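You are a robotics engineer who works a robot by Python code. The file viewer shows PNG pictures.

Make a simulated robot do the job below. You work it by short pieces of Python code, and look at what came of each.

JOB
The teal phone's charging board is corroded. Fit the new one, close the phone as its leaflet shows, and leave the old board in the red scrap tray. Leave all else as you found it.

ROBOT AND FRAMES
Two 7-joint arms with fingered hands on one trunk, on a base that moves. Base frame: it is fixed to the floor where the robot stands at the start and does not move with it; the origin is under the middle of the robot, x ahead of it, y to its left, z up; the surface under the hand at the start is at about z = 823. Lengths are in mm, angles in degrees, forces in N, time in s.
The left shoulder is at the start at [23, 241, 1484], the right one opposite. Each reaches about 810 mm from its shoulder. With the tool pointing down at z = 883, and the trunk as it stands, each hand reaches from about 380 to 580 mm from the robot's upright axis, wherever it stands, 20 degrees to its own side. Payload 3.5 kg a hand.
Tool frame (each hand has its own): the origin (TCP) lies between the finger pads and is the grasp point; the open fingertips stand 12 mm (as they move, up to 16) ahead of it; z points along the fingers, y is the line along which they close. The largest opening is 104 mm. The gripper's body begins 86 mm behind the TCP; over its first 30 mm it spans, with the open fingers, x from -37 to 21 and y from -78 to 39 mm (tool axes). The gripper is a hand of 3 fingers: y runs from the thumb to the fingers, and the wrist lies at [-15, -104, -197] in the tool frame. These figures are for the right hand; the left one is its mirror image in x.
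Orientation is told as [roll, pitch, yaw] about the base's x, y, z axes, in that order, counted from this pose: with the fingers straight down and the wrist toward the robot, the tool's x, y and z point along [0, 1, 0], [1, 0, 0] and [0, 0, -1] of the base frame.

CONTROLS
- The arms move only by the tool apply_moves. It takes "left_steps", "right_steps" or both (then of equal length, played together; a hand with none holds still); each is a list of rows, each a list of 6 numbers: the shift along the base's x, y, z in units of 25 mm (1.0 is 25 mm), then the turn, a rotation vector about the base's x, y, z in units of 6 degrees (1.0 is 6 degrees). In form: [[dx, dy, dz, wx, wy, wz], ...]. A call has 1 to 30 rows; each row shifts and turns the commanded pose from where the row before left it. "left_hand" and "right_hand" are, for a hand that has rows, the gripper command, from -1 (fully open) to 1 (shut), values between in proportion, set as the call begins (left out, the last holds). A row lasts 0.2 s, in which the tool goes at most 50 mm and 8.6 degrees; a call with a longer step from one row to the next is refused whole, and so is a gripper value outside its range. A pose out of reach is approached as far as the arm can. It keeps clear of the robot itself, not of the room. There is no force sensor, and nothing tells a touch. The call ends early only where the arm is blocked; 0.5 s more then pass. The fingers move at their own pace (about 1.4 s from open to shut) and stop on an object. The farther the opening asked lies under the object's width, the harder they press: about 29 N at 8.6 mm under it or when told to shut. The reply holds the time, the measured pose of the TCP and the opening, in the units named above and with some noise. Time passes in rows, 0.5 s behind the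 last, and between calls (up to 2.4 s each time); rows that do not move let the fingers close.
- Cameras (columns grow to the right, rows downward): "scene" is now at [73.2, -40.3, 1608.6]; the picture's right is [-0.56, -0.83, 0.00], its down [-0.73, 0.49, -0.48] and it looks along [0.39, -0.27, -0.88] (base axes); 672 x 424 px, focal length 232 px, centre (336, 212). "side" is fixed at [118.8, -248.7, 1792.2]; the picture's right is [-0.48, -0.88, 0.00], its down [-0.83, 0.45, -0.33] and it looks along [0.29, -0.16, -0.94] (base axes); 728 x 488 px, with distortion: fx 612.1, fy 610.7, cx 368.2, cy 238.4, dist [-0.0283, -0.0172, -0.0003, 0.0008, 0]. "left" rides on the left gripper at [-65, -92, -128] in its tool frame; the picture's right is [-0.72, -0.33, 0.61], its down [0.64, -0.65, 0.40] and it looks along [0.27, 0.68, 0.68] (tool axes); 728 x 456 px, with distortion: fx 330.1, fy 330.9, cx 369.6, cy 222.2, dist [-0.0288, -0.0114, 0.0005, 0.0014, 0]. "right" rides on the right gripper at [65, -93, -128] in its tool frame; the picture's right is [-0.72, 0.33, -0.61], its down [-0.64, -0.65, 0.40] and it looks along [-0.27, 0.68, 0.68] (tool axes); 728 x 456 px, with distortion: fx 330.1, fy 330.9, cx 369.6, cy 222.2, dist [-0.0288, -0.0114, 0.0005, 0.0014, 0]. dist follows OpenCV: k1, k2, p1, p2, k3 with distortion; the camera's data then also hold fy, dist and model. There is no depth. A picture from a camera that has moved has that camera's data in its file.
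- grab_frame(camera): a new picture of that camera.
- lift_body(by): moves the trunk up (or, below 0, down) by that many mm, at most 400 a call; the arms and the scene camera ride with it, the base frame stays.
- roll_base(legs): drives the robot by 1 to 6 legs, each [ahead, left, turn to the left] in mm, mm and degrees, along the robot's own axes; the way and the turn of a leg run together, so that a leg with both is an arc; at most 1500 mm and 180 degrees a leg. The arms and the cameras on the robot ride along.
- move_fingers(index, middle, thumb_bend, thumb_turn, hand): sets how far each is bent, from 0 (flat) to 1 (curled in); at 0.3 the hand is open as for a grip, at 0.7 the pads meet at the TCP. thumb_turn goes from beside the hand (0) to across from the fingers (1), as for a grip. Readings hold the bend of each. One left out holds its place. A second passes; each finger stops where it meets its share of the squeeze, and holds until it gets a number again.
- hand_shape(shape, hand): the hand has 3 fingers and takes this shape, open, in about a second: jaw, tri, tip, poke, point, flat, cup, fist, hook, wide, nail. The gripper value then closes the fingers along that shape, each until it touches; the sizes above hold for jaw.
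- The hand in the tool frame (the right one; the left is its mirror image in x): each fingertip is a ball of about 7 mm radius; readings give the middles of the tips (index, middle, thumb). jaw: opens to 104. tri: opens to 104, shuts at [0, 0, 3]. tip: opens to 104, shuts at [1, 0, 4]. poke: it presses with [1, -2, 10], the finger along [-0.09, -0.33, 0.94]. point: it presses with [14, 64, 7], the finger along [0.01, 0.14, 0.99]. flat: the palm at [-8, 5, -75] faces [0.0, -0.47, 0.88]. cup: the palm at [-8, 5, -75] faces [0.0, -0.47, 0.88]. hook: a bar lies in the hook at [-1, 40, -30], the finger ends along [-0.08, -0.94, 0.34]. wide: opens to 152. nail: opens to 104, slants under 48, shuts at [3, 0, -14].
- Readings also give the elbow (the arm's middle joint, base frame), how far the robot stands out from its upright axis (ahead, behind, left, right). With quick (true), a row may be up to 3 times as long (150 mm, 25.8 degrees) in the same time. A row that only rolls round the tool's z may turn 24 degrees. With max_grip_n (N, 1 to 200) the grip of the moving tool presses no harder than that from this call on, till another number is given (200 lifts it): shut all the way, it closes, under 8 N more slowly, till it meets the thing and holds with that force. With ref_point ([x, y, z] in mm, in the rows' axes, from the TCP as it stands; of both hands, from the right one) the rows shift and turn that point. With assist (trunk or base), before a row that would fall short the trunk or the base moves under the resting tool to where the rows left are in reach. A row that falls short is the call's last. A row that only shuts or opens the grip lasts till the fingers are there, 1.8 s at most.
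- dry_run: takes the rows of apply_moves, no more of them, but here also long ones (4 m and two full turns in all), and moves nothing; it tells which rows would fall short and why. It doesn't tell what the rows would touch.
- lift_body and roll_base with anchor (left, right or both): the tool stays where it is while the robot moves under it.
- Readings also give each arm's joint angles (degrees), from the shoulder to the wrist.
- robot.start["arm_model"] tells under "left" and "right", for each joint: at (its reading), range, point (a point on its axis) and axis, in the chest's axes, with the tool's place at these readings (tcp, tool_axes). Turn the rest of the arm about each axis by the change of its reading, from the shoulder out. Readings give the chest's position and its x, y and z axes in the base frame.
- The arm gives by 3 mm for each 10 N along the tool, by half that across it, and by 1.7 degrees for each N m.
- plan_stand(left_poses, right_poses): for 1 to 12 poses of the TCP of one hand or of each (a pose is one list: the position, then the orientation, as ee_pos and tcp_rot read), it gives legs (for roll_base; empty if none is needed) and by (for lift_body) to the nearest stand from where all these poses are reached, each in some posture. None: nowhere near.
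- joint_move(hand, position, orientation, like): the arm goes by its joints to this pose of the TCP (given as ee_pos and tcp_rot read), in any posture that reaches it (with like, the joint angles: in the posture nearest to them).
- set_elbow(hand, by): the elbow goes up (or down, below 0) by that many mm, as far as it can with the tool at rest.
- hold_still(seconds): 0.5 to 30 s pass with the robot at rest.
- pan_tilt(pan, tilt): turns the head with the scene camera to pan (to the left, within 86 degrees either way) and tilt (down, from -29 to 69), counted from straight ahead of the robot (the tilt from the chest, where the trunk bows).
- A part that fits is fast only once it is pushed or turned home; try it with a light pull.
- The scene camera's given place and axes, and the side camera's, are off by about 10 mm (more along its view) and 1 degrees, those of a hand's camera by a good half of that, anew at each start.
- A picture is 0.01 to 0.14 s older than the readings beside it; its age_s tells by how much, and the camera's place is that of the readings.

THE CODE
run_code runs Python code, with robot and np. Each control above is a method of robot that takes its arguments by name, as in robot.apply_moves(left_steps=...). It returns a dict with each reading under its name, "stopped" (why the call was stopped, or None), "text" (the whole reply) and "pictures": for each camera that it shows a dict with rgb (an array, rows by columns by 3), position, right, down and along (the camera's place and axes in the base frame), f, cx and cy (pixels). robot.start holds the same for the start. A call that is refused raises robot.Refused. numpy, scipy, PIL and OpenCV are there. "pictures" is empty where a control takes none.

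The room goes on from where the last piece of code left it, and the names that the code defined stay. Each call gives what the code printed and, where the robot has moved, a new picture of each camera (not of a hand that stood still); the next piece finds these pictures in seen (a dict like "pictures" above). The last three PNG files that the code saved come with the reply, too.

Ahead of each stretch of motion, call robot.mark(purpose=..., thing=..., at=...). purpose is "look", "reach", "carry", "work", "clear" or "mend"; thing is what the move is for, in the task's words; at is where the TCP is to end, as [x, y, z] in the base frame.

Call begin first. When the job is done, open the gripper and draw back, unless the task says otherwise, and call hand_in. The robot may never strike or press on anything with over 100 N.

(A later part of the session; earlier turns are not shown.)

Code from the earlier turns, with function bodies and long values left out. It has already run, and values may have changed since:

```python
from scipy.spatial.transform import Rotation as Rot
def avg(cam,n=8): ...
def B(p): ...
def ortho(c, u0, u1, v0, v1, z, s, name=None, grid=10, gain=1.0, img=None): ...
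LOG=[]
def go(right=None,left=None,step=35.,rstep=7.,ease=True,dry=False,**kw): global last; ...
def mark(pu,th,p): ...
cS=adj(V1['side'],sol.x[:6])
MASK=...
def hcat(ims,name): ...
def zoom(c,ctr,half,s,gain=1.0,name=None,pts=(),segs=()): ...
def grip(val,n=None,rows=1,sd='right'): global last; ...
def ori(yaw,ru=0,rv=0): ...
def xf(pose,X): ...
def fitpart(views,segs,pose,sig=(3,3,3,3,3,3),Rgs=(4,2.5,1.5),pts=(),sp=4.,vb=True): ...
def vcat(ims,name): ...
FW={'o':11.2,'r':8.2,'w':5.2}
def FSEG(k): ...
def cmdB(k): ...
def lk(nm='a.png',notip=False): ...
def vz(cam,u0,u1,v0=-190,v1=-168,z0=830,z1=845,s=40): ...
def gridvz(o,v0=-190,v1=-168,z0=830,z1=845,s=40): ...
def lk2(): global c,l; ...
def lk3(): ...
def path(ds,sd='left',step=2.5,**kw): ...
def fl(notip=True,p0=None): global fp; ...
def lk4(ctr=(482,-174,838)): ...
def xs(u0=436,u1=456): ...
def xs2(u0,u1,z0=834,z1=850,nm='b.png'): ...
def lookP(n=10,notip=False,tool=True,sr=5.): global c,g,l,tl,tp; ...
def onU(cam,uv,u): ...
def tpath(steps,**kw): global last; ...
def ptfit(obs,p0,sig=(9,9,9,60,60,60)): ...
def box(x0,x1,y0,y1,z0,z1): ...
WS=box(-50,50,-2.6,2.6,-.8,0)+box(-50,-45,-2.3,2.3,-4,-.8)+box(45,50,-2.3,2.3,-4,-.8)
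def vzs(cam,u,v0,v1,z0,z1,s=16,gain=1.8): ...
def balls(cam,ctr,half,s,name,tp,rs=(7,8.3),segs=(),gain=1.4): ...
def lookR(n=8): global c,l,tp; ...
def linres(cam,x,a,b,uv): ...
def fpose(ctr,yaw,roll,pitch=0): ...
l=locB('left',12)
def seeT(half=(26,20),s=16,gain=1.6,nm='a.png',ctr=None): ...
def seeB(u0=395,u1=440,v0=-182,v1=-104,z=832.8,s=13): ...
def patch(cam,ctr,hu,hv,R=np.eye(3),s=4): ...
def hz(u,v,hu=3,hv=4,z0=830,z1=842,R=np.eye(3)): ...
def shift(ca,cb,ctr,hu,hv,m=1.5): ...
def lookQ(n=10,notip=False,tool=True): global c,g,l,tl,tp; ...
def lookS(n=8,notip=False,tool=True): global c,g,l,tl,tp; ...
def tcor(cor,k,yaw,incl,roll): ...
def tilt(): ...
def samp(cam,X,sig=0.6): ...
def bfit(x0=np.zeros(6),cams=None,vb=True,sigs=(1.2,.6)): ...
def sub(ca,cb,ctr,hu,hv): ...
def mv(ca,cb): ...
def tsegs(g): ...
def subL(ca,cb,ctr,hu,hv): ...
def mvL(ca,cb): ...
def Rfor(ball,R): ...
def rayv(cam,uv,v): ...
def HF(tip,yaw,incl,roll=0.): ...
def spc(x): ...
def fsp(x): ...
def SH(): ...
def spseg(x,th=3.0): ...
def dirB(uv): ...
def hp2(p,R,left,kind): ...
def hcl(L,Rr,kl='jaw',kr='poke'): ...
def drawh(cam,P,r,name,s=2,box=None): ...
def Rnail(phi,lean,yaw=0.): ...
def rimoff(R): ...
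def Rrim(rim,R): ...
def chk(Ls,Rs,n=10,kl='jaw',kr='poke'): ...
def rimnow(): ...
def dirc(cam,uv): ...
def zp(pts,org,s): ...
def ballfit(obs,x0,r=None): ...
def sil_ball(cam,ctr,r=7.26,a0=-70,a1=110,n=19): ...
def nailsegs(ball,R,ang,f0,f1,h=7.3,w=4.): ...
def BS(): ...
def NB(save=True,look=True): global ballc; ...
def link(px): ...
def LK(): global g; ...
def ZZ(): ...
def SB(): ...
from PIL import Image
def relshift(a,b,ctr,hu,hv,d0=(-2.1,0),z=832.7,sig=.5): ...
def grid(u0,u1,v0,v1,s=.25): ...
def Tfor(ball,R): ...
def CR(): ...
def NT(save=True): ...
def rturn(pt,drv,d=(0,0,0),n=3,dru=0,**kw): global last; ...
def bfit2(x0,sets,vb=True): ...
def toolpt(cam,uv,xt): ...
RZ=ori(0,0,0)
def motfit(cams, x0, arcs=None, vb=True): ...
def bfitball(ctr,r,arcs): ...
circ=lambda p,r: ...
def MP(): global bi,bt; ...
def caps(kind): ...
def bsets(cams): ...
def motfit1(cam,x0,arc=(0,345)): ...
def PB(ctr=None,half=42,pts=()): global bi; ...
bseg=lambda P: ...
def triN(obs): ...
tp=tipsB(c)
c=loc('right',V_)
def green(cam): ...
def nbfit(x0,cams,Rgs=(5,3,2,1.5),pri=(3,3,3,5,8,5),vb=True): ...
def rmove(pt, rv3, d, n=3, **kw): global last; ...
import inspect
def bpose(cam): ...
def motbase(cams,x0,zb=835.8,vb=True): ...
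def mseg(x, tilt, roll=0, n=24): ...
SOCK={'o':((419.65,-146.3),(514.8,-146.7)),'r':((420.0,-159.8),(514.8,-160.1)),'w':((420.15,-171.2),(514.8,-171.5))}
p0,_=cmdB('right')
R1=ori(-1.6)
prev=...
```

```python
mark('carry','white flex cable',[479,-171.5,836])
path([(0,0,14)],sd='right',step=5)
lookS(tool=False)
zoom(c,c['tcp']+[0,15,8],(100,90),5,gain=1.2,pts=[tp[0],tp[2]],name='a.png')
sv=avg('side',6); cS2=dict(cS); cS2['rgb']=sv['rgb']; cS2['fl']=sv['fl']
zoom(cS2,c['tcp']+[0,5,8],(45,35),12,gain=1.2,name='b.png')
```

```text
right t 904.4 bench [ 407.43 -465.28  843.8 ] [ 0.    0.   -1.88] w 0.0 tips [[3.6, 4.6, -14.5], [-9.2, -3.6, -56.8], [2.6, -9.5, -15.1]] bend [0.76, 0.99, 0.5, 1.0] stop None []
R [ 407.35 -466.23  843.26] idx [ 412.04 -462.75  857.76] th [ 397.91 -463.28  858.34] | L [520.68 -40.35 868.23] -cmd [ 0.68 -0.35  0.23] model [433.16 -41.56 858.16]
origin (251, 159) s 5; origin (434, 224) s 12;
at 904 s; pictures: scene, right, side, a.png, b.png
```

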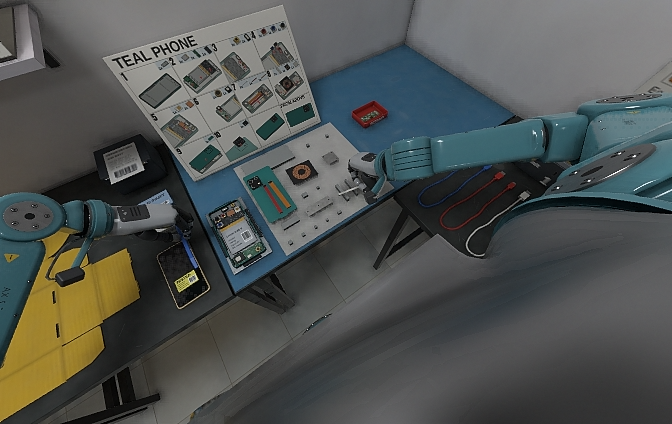

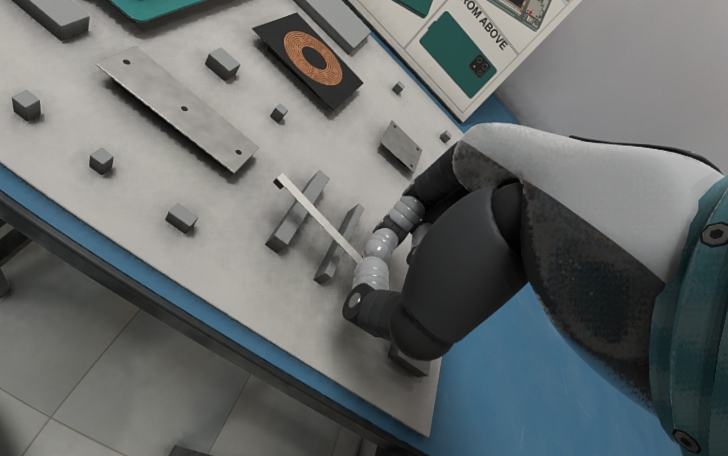

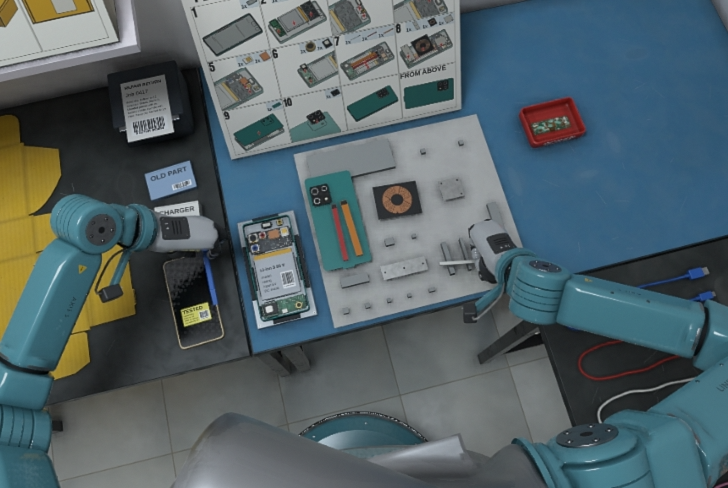

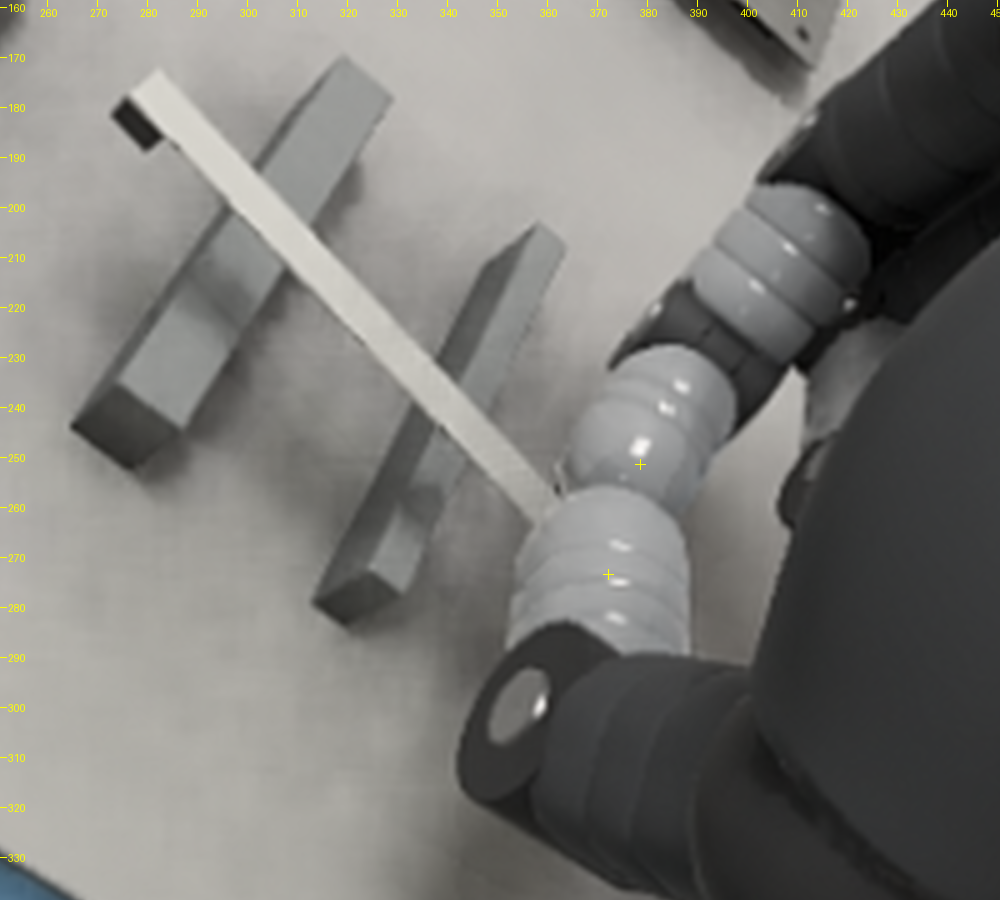

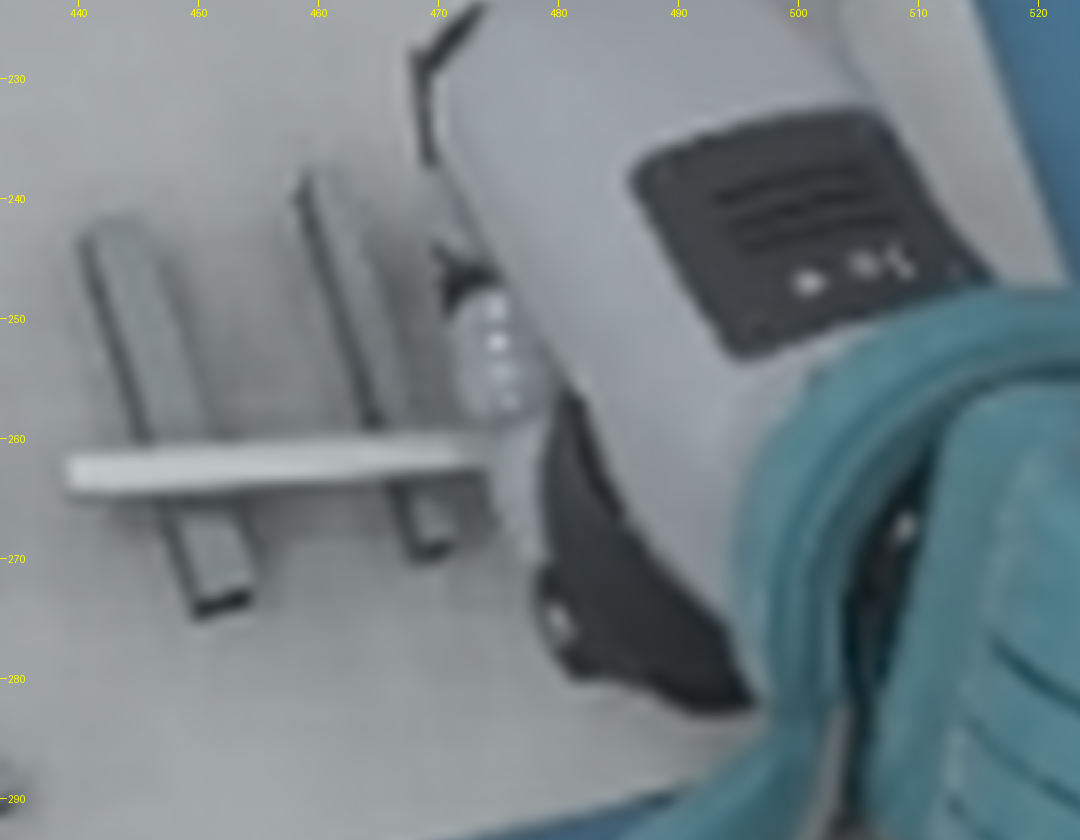

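```python
def pose_mat(x): return np.array(x[:3],float),Rot.from_rotvec(np.radians(x[3:6])).as_matrix()
def to_hand(x,cam):
    p,R=pose_mat(x); return cam['Rt'].T@(p-cam['tcp']),cam['Rt'].T@R
def from_hand(h,cam): return np.r_[cam['tcp']+cam['Rt']@h[0],np.degrees(Rot.from_matrix(cam['Rt']@h[1]).as_rotvec())]
def ypr(x): return Rot.from_rotvec(np.radians(x[3:6])).as_euler('ZYX',degrees=True).round(2)
def wsegs(x,S): return [(xf(x,[a])[0],xf(x,[b])[0]) for a,b in S]
d=np.array([-np.sin(np.radians(9.9)),-np.cos(np.radians(9.9)),0])
x0=fpose(c['tcp']+[8.6,64.5,7.9]+50*d,-99.9,0,0)
xw=fitpart([(c,MASK['right'])],WS,x0,sig=(1,1,1,3,2,3),Rgs=(2,1.5),sp=2.); print(ypr(xw))
HW=to_hand(xw,c)
def hand_for(x,h):
    p,R=pose_mat(x); Rh=R@h[1].T; return p-Rh@h[0],Rh
pT,RT_=hand_for(fpose([467.4,-171.4,853],0,0,0),HW); print(pT,np.degrees(Rot.from_matrix(RT_@RZ.T).as_rotvec()))
R1=ori(98.3); p1=np.array([467.4,-171.4,853])-R1@HW[0]
wp=[(np.array([430,-420,858.]),ori(10)),(np.array([470,-240,858.]),ori(85)),(p1,R1)]
go(right=wp,dry=True)
chk([cmdB('left')]*3,wp,4,kr='tip')
```

```text
pose [ 407.71 -451.18  850.41    4.23    1.08  -97.59] n [168] med 0.30 sd [0.61 0.06 0.69 0.78 0.81 0.64]
[-97.57   3.44   1.75]
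[ 482.77 -169.97  846.71] [-4.21 -1.32 95.71]
16 every row is in reach
right fingertips at the last pose, as now bent (base frame): [[421.0, -281.0, 860.0], [433.0, -290.0, 903.0], [420.0, -294.0, 861.0]]
[(316, 846, 856), (245, 846, 856), (178, 846, 856), (119, 846, 856), (119, 846, 856), (97, 842, 856), (75, 838, 856), (51, 834, 856)]
at 904 s; pictures: scene, side
```

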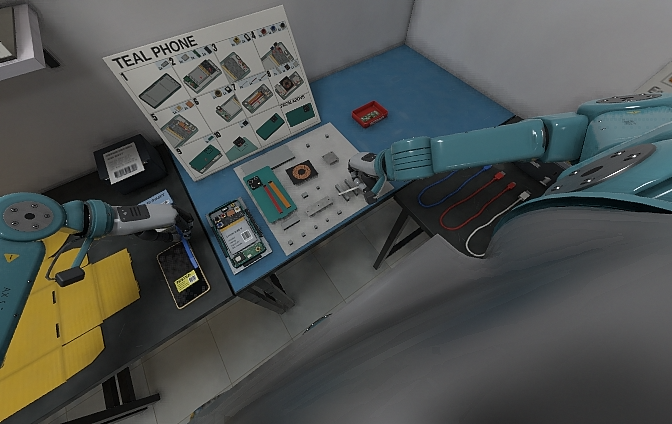

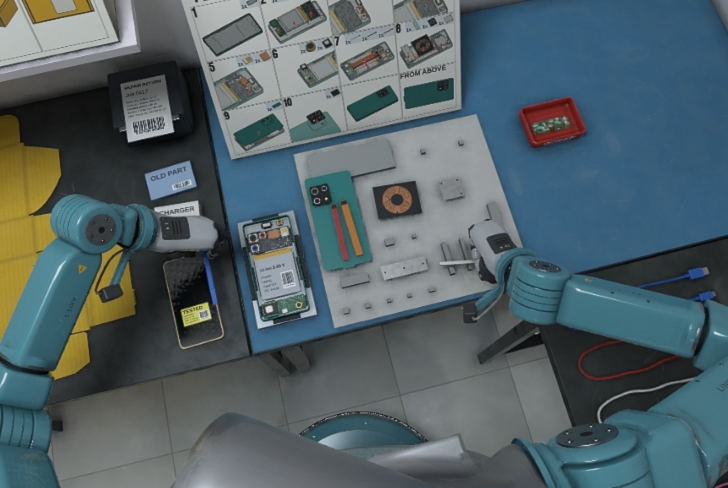

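```python
R1=ori(96.5); p1=np.array([467.4,-171.4,853])-R1@HW[0]
wp=[(np.array([430,-420,858.]),ori(10)),(np.array([470,-240,858.]),ori(85)),(p1,R1)]
go(right=wp,step=30,rstep=6.5)
lookS(tool=False)
xw=from_hand(HW,c); print(xw.round(2),ypr(xw))
xw=fitpart([(c,MASK['right']),(l,MASK['left'])],WS,xw,sig=(2,2,2,3,3,3),Rgs=(4,2.5,1.5),sp=2.); print(ypr(xw))
hcat([zoom(l,xw[:3]-[0,0,5],(90,90),5,gain=1.4,segs=wsegs(xw,WS)),zoom(c,xw[:3]-[10,0,5],(90,90),5,gain=1.4,segs=wsegs(xw,WS))],'a.png')
```

```text
right t 908.4 bench [ 480.22 -166.02  846.9 ] [ 0.1   0.   95.92] w 0.0 tips [[3.6, 4.6, -14.5], [-9.2, -3.6, -56.8], [2.9, -9.0, -16.7]] bend [0.76, 0.99, 0.5, 1.0] stop None []
R [ 480.56 -167.    847.  ] idx [ 476.53 -162.82  861.51] th [ 478.64 -176.27  863.7 ] | L [520.63 -40.54 868.23] -cmd [ 0.63 -0.54  0.23] model [433.12 -41.76 858.12]
[ 465.63 -168.69  854.21    1.7     3.66    0.21] [0.26 3.65 1.7 ]
pose [ 465.61 -167.84  853.12    1.7     3.69    0.4 ] n [169, 218] med 0.41 sd [0.03 0.03 0.03 0.5  0.06 0.07]
[0.46 3.69 1.71]
origin (291, 27) s 5; origin (241, 149) s 5;
at 908 s; pictures: scene, right, side, a.png
```

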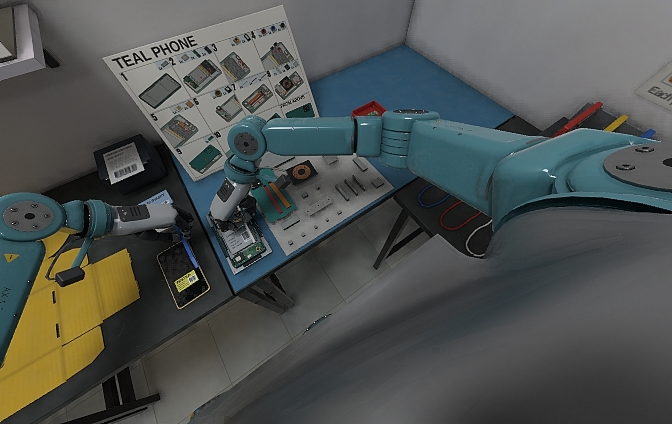

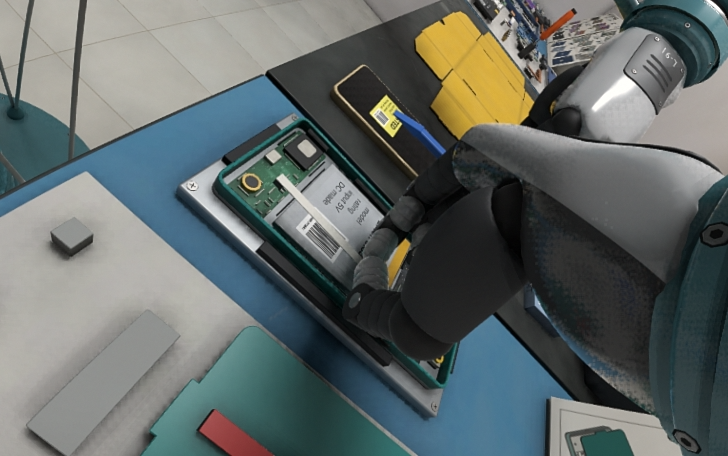

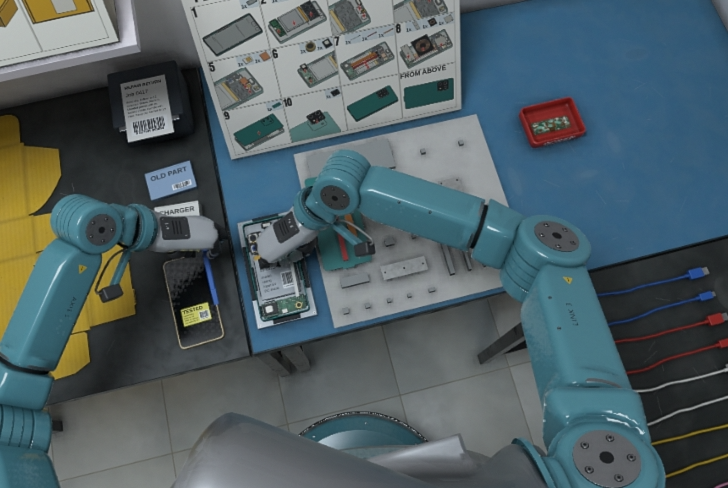

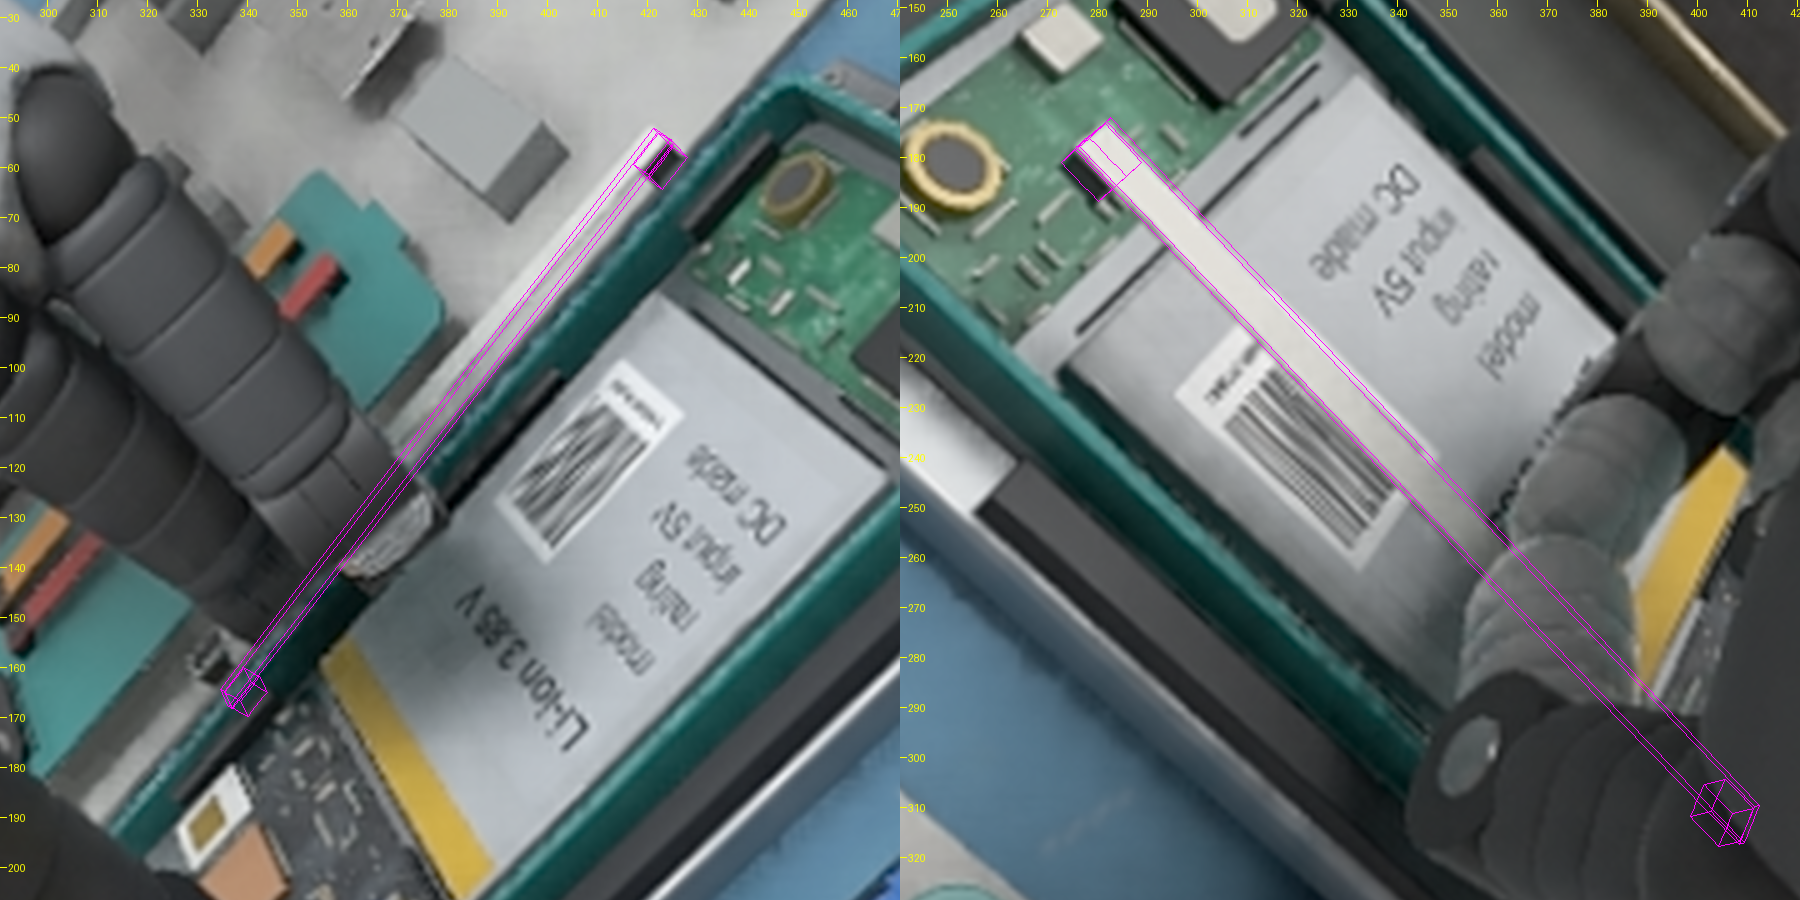

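```python
hcat([zoom(l,(423,58),(12,12),25,gain=1.2),zoom(l,(333,158),(12,12),25,gain=1.6),zoom(c,(280,181),(12,12),25,gain=1.2)],'a.png')
```

```text
origin (411, 46) s 25; origin (321, 146) s 25; origin (268, 169) s 25;
at 908 s; pictures: a.png
```

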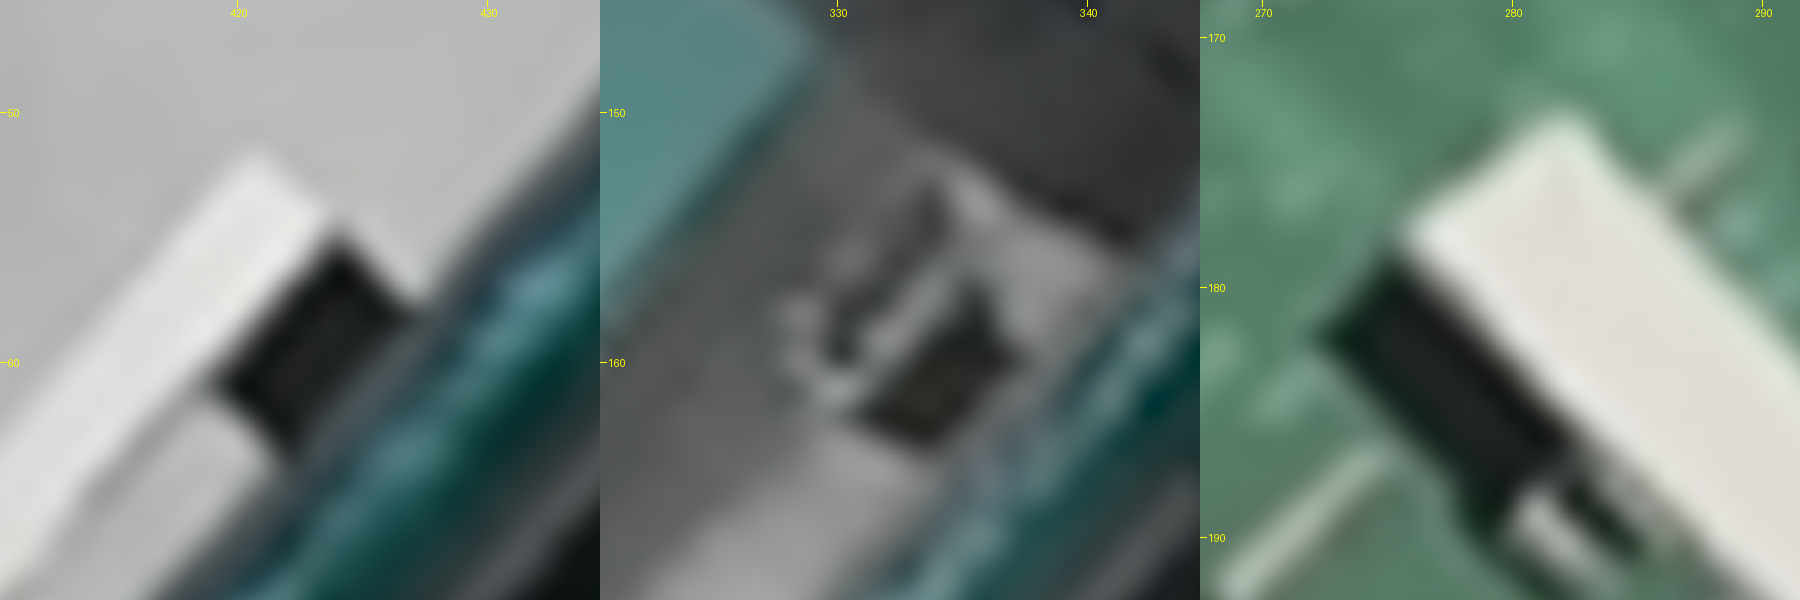

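```python
ptsW=[(l,(-50,-2.6,0),(420.8,51.3)),(l,(-50,2.3,-.8),(424.0,54.7)),(l,(-45,2.3,-.8),(418.7,60.8)),(l,(-50,2.3,-4),(427.5,58.1)),(l,(-45,2.3,-4),(422.3,64.2)),
(l,(45,2.3,-.8),(335.5,156.6)),(l,(50,2.3,-.8),(330.3,162.3)),(l,(50,2.3,-4),(333.7,164.0)),
(c,(-50,2.6,0),(282.1,172.8)),(c,(-50,-2.6,0),(275.3,177.9)),(c,(-50,-2.3,-4),(271.8,182.0))]
ptsW=[(a,np.array(b,float),np.array(q)) for a,b,q in ptsW]
x1=ptfit(ptsW,xw); print(x1.round(2),ypr(x1))
S_=[((-45,2.6,0),(0,2.6,0)),((-40,-2.6,-.4),(0,-2.6,-.4))]
x2=fitpart([(c,MASK['right'])],S_,x1,sig=(2,2,2,8,3,3),Rgs=(3,1.5),sp=3.,pts=[(a,[b],q) for a,b,q in ptsW]); print(ypr(x2), xf(x2,[(-47.5,0,-4),(47.5,0,-4)]).round(2))
hcat([zoom(l,x2[:3]-[0,0,0],(70,70),6,gain=1.4,segs=wsegs(x2,WS)),zoom(c,x2[:3]-[15,0,0],(70,70),6,gain=1.4,segs=wsegs(x2,WS))],'a.png')
```

```text
res [-0.   0.3  0.5  0.1  0.4  0.  -0.3 -0.2 -0.4 -0.3 -0.7  0.7  0.4 -0.3  0.1 -0.1 -0.1  0.1 -0.1  0.1  0.2 -0.2]
[ 465.67 -170.79  855.46    0.52    1.11   -2.1 ] [-2.1   1.12  0.5 ]
pose [ 465.64 -170.21  855.88   -6.33    0.87   -1.63] n [29] med 0.24 sd [0.09 0.11 0.11 1.21 0.14 0.16]
[-1.68  0.78 -6.35] [[ 418.1  -169.26  852.55]
 [ 513.05 -172.04  851.25]]
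origin (302, 40) s 6; origin (260, 159) s 6;
at 908 s; pictures: a.png
```

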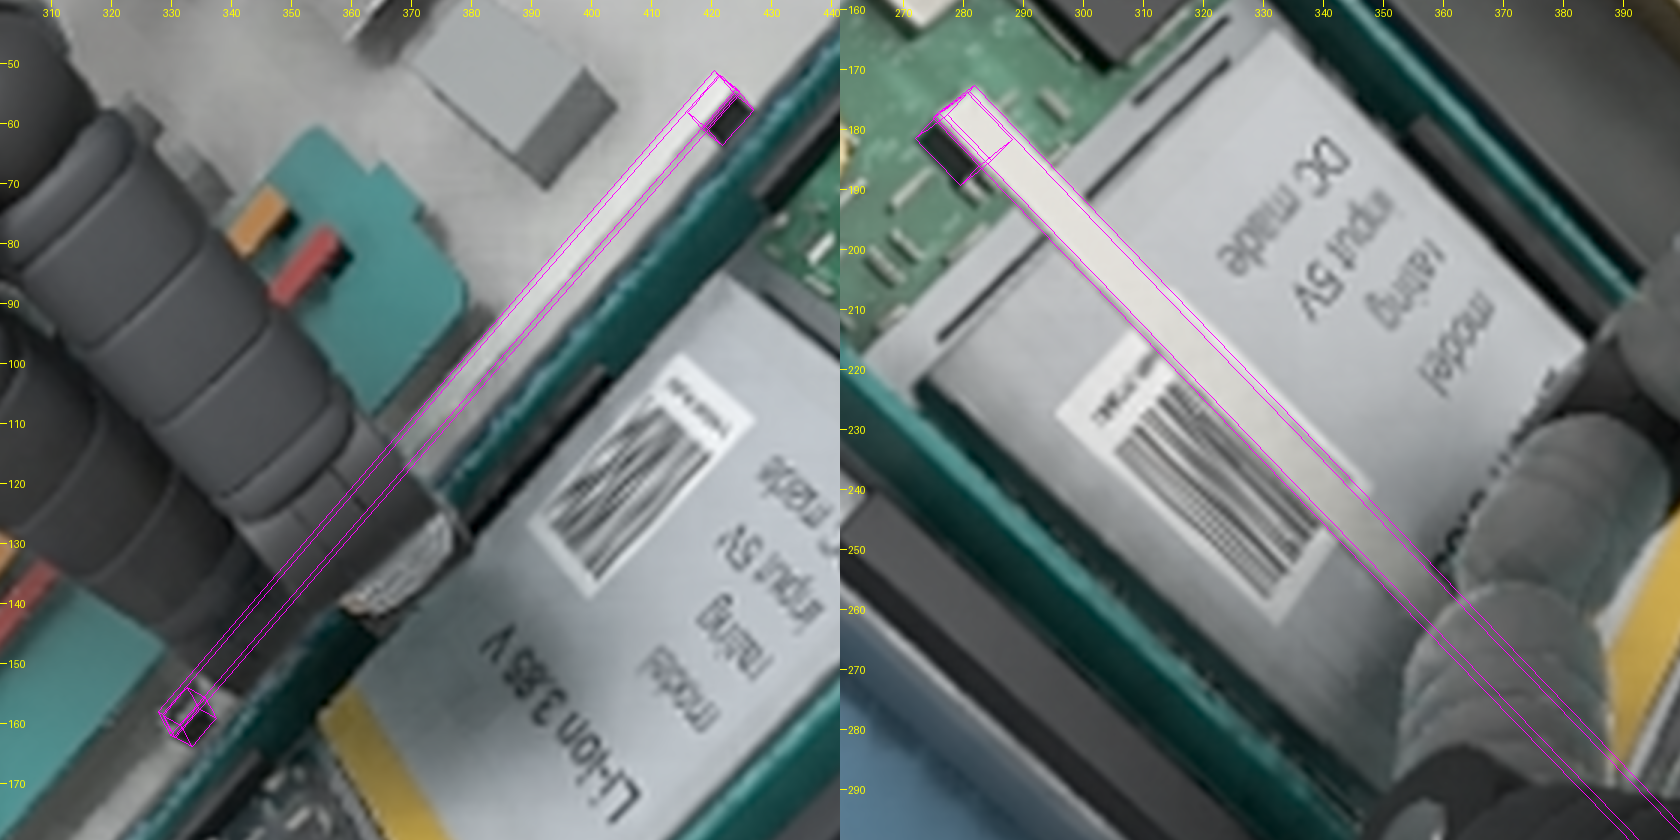

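```python
xw=fpose([465.65,-170.35,855.75],-1.8,-4,0.85); HW=to_hand(xw,c)
def flex_target(k,zn,pitch,roll=0,du=0,dvn=0,dvf=0):
    n,f=np.array(SOCK[k][0])+[du,dvn],np.array(SOCK[k][1])+[du,dvf]; yaw=np.degrees(np.arctan2(*(f-n)[::-1]))
    x=fpose([0,0,0],yaw,roll,pitch); x[:3]=np.r_[n,zn]-xf(x,[(-47.4,0,-4)])[0]; return x
def rel_to(xt,h,cam,sd='right'):
    # hand command that takes the held part to xt, relative to the measured hand pose
    pT,RTt=hand_for(xt,h); p0,R0_=cmdB(sd); dR=RTt@cam['Rt'].T
    print('shift',(pT-cam['tcp']).round(2),'turn',np.degrees(Rot.from_matrix(dR).as_rotvec()).round(2))
    return p0+pT-cam['tcp'],dR@R0_
t=rel_to(flex_target('w',836.2,-2.8,-4),HW,c)
go(right=[t],step=4,rstep=2)
lookS(tool=False)
xw=from_hand(HW,c); print(ypr(xw), xf(xw,[(-47.4,0,-4),(47.4,0,-4)]).round(2))
def flexview(x,S,name='a.png',g=1.5):
    a,b=xf(x,[(-47.4,0,-4),(47.4,0,-4)]); sg=wsegs(x,S)
    vcat([hcat([zoom(l,a,(16,16),18,gain=g,segs=s_),zoom(l,b,(16,16),18,gain=g+.4,segs=s_),zoom(c,a,(16,16),18,gain=g,segs=s_)]) for s_ in ((),sg)],name)
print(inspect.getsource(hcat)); flexview(xw,WS)
```

```text
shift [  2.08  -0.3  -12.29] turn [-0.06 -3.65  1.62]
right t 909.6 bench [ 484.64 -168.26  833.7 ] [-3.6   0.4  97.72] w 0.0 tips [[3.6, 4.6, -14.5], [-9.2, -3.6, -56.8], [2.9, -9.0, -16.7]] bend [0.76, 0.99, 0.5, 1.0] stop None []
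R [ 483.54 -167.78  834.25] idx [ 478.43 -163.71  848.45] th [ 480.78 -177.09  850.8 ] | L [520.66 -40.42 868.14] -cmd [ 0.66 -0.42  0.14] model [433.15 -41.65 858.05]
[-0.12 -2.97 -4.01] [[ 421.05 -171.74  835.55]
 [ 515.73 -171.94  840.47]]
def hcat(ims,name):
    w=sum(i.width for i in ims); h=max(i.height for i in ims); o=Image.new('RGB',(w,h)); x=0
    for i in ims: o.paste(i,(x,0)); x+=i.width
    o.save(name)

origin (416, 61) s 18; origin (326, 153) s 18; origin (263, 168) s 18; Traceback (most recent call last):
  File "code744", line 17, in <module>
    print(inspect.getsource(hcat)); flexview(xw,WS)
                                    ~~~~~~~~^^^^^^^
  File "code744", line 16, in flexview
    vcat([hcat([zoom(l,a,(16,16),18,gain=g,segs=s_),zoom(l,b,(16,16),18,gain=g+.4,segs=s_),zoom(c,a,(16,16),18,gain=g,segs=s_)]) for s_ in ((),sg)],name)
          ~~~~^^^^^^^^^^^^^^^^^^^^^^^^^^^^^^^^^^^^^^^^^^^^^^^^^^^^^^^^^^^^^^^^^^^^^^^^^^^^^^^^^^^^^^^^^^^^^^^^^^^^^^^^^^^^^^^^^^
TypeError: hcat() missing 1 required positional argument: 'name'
at 910 s; pictures: scene, right, side
```

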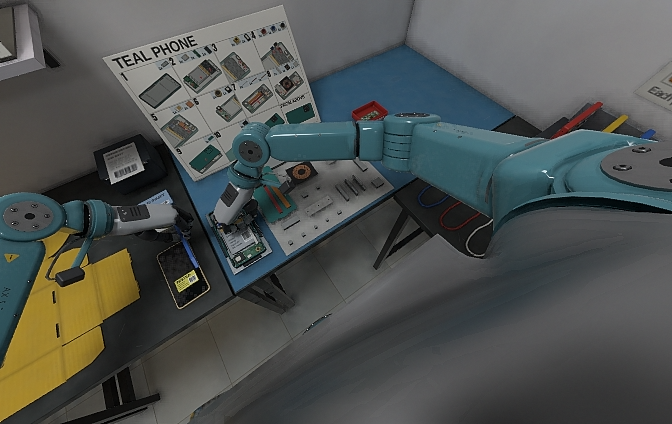

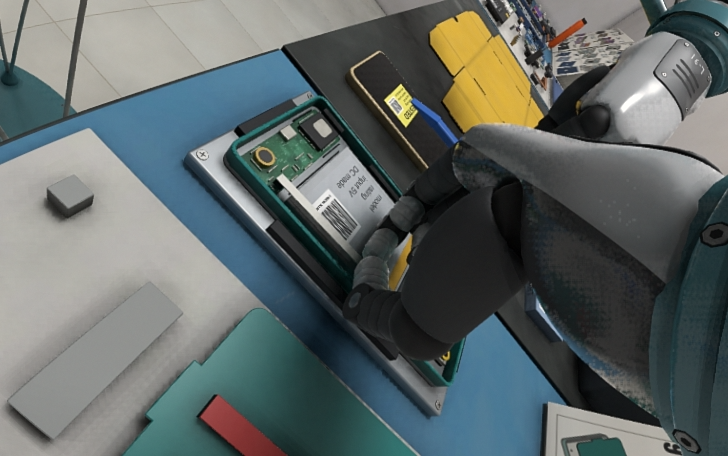

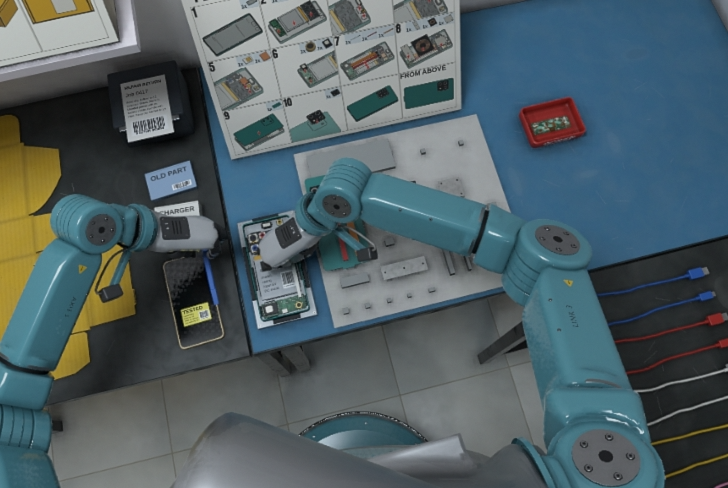

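```python
def grid(rows,name):
    Image.fromarray(np.vstack([np.hstack([np.array(i) for i in r]) for r in rows])).save(name)
def socksegs(k,z=833.9):
    sg=[]; w=FW[k]/2+0.75
    for (u,v) in SOCK[k]:
        sg+=[((u-3.35,v-w*.6,z),(u-3.35,v+w*.6,z)),((u+3.35,v-w*.6,z),(u+3.35,v+w*.6,z)),((u-1.8,v-w,z),(u+1.8,v-w,z)),((u-1.8,v+w,z),(u+1.8,v+w,z))]
    return [(np.array(a),np.array(b)) for a,b in sg]
def flexview(x,S,k,name='a.png',g=1.5,cams=None):
    a,b=xf(x,[(-47.4,0,-4),(47.4,0,-4)]); sg=wsegs(x,S)+socksegs(k)
    cams=cams or [(l,a),(l,b),(c,a)]
    grid([[zoom(cm,p,(16,16),18,gain=g+.4*(p is b),segs=s_) for cm,p in cams] for s_ in ((),sg)],name)
flexview(xw,WS,'w')
```

```text
origin (416, 61) s 18; origin (326, 153) s 18; origin (263, 168) s 18; origin (416, 61) s 18; origin (326, 153) s 18; origin (263, 168) s 18;
at 910 s; pictures: a.png
```

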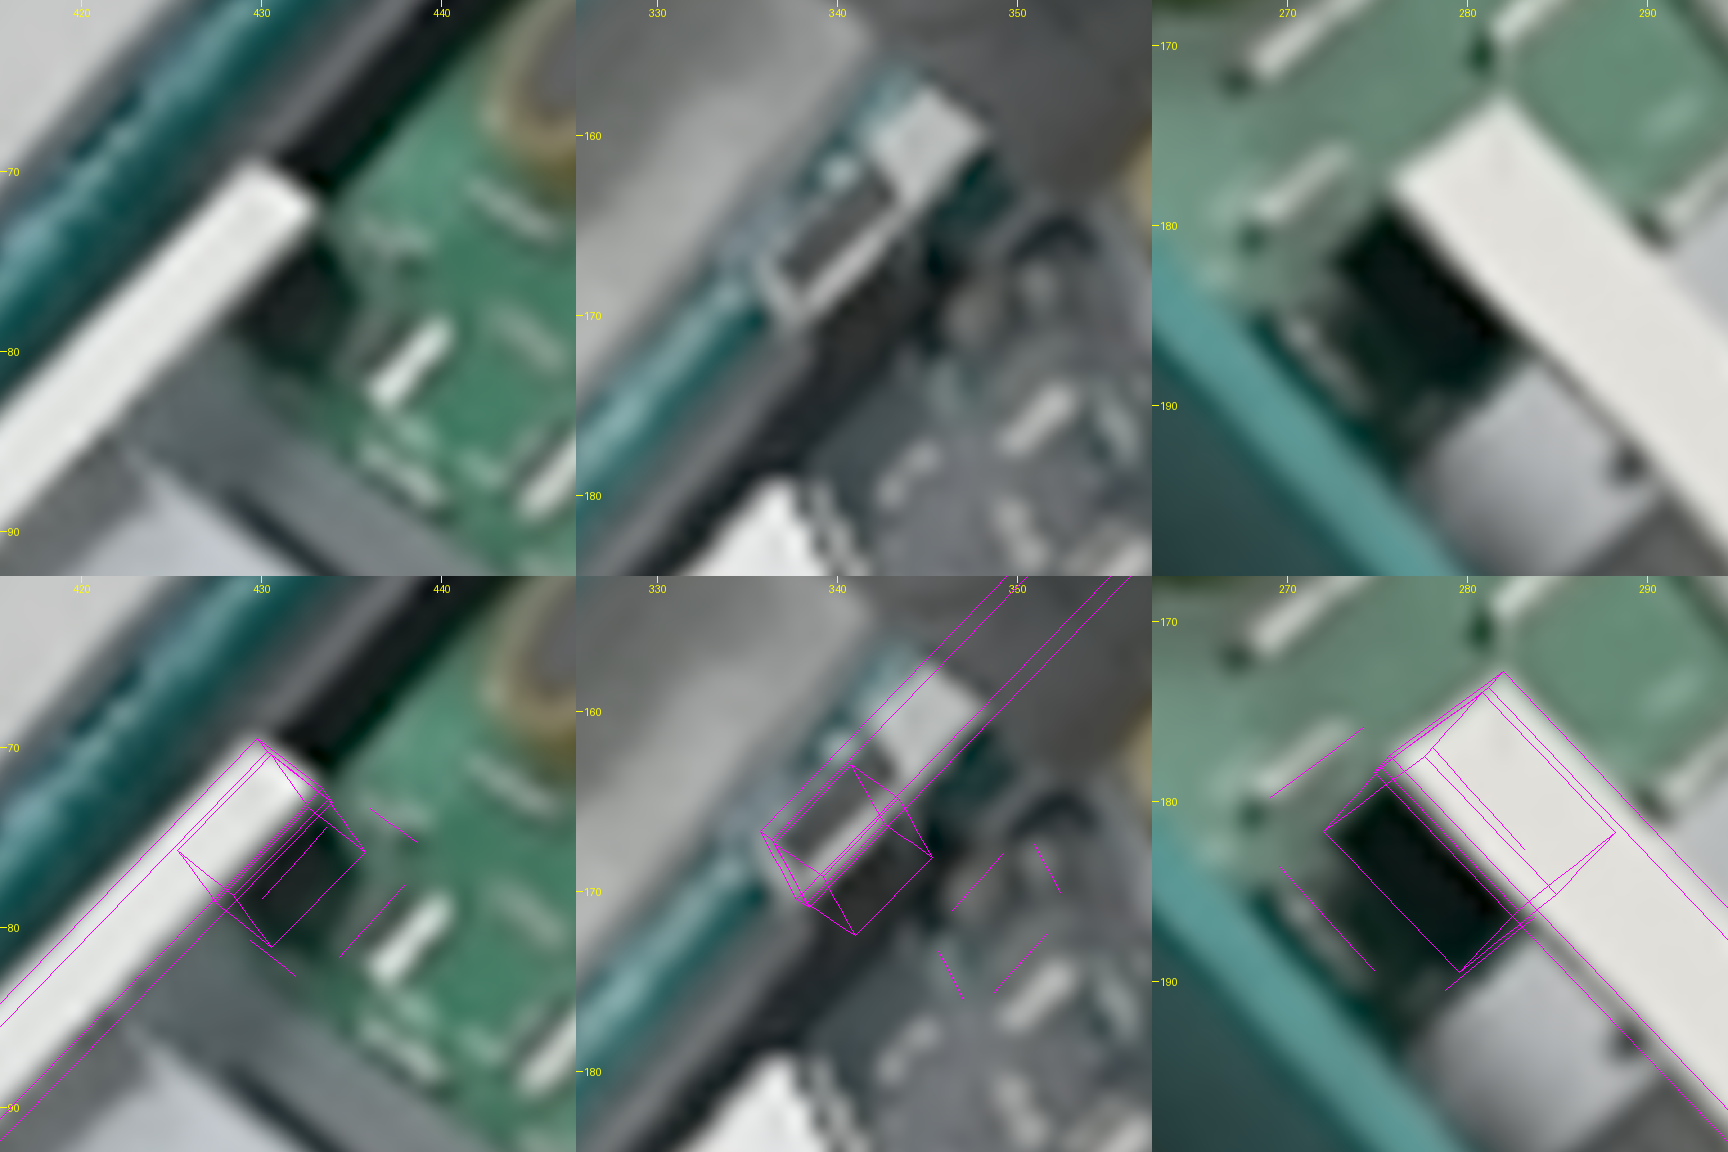

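```python
SOCK['w']=((420.15,-171.5),(514.8,-171.7))
path([(-1.0,0.25,-1.1)],sd='right',step=0.8)
lookS(tool=False)
xw=from_hand(HW,c); print(ypr(xw), xf(xw,[(-47.4,0,-4),(47.4,0,-4)]).round(2))
flexview(xw,WS,'w')
```

```text
right t 910.3 bench [ 482.18 -167.57  832.5 ] [-3.6   0.4  97.72] w 0.0 tips [[3.6, 4.6, -14.5], [-9.2, -3.6, -56.8], [2.9, -9.0, -16.7]] bend [0.76, 0.99, 0.5, 1.0] stop None []
R [ 483.15 -166.76  832.95] idx [ 478.03 -162.7   847.15] th [ 480.39 -176.08  849.5 ] | L [520.62 -40.45 868.1 ] -cmd [ 0.62 -0.45  0.1 ] model [433.1  -41.67 858.02]
[-0.07 -2.98 -4.  ] [[ 420.66 -170.78  834.24]
 [ 515.33 -170.89  839.17]]
origin (417, 63) s 18; origin (328, 154) s 18; origin (263, 168) s 18; origin (417, 63) s 18; origin (328, 154) s 18; origin (263, 168) s 18;
at 910 s; pictures: scene, side, a.png
```

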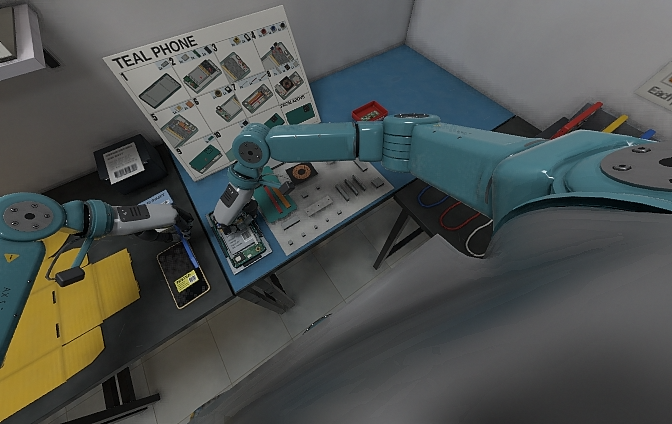

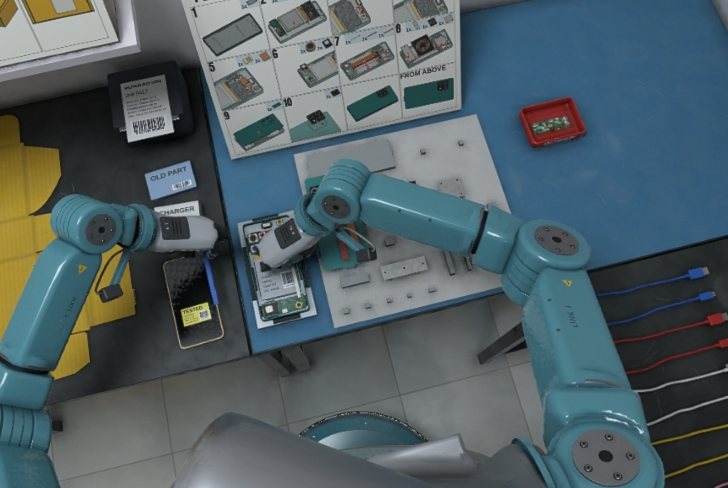

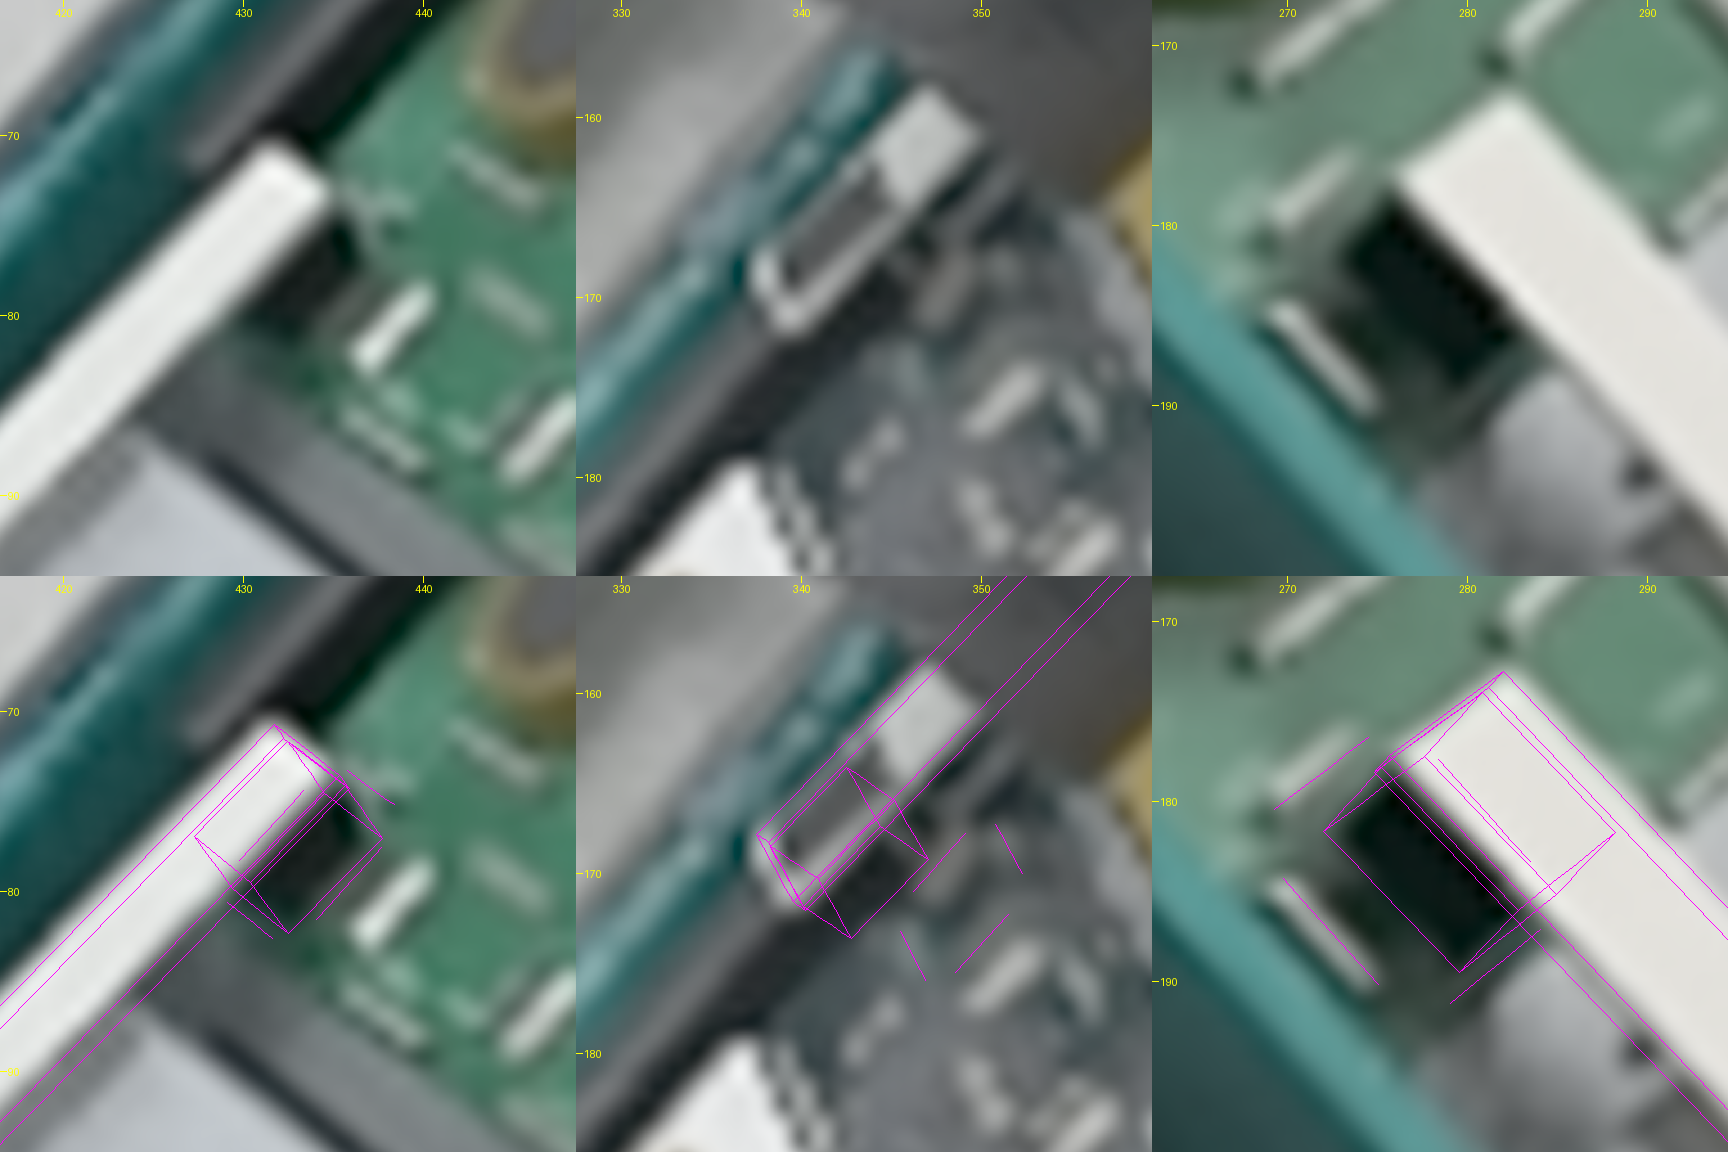

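```python
path([(-0.2,-0.85,0)],sd='right',step=0.9)
lookS(tool=False)
xw=from_hand(HW,c); print(ypr(xw), xf(xw,[(-47.4,0,-4),(47.4,0,-4)]).round(2))
flexview(xw,WS,'w')
```

```text
right t 910.7 bench [ 482.75 -168.14  832.7 ] [-3.6   0.4  97.72] w 0.0 tips [[3.6, 4.6, -14.5], [-9.2, -3.6, -56.8], [2.9, -9.0, -16.7]] bend [0.76, 0.99, 0.5, 1.0] stop None []
R [ 483.43 -168.28  832.78] idx [ 478.29 -164.21  846.96] th [ 480.65 -177.59  849.33] | L [520.65 -40.41 868.15] -cmd [ 0.65 -0.41  0.15] model [433.13 -41.64 858.06]
[-0.07 -3.07 -4.06] [[ 420.94 -172.3   833.97]
 [ 515.6  -172.41  839.05]]
origin (416, 62) s 18; origin (328, 153) s 18; origin (263, 168) s 18; origin (416, 62) s 18; origin (328, 153) s 18; origin (263, 168) s 18;
at 911 s; pictures: scene, side, a.png
```

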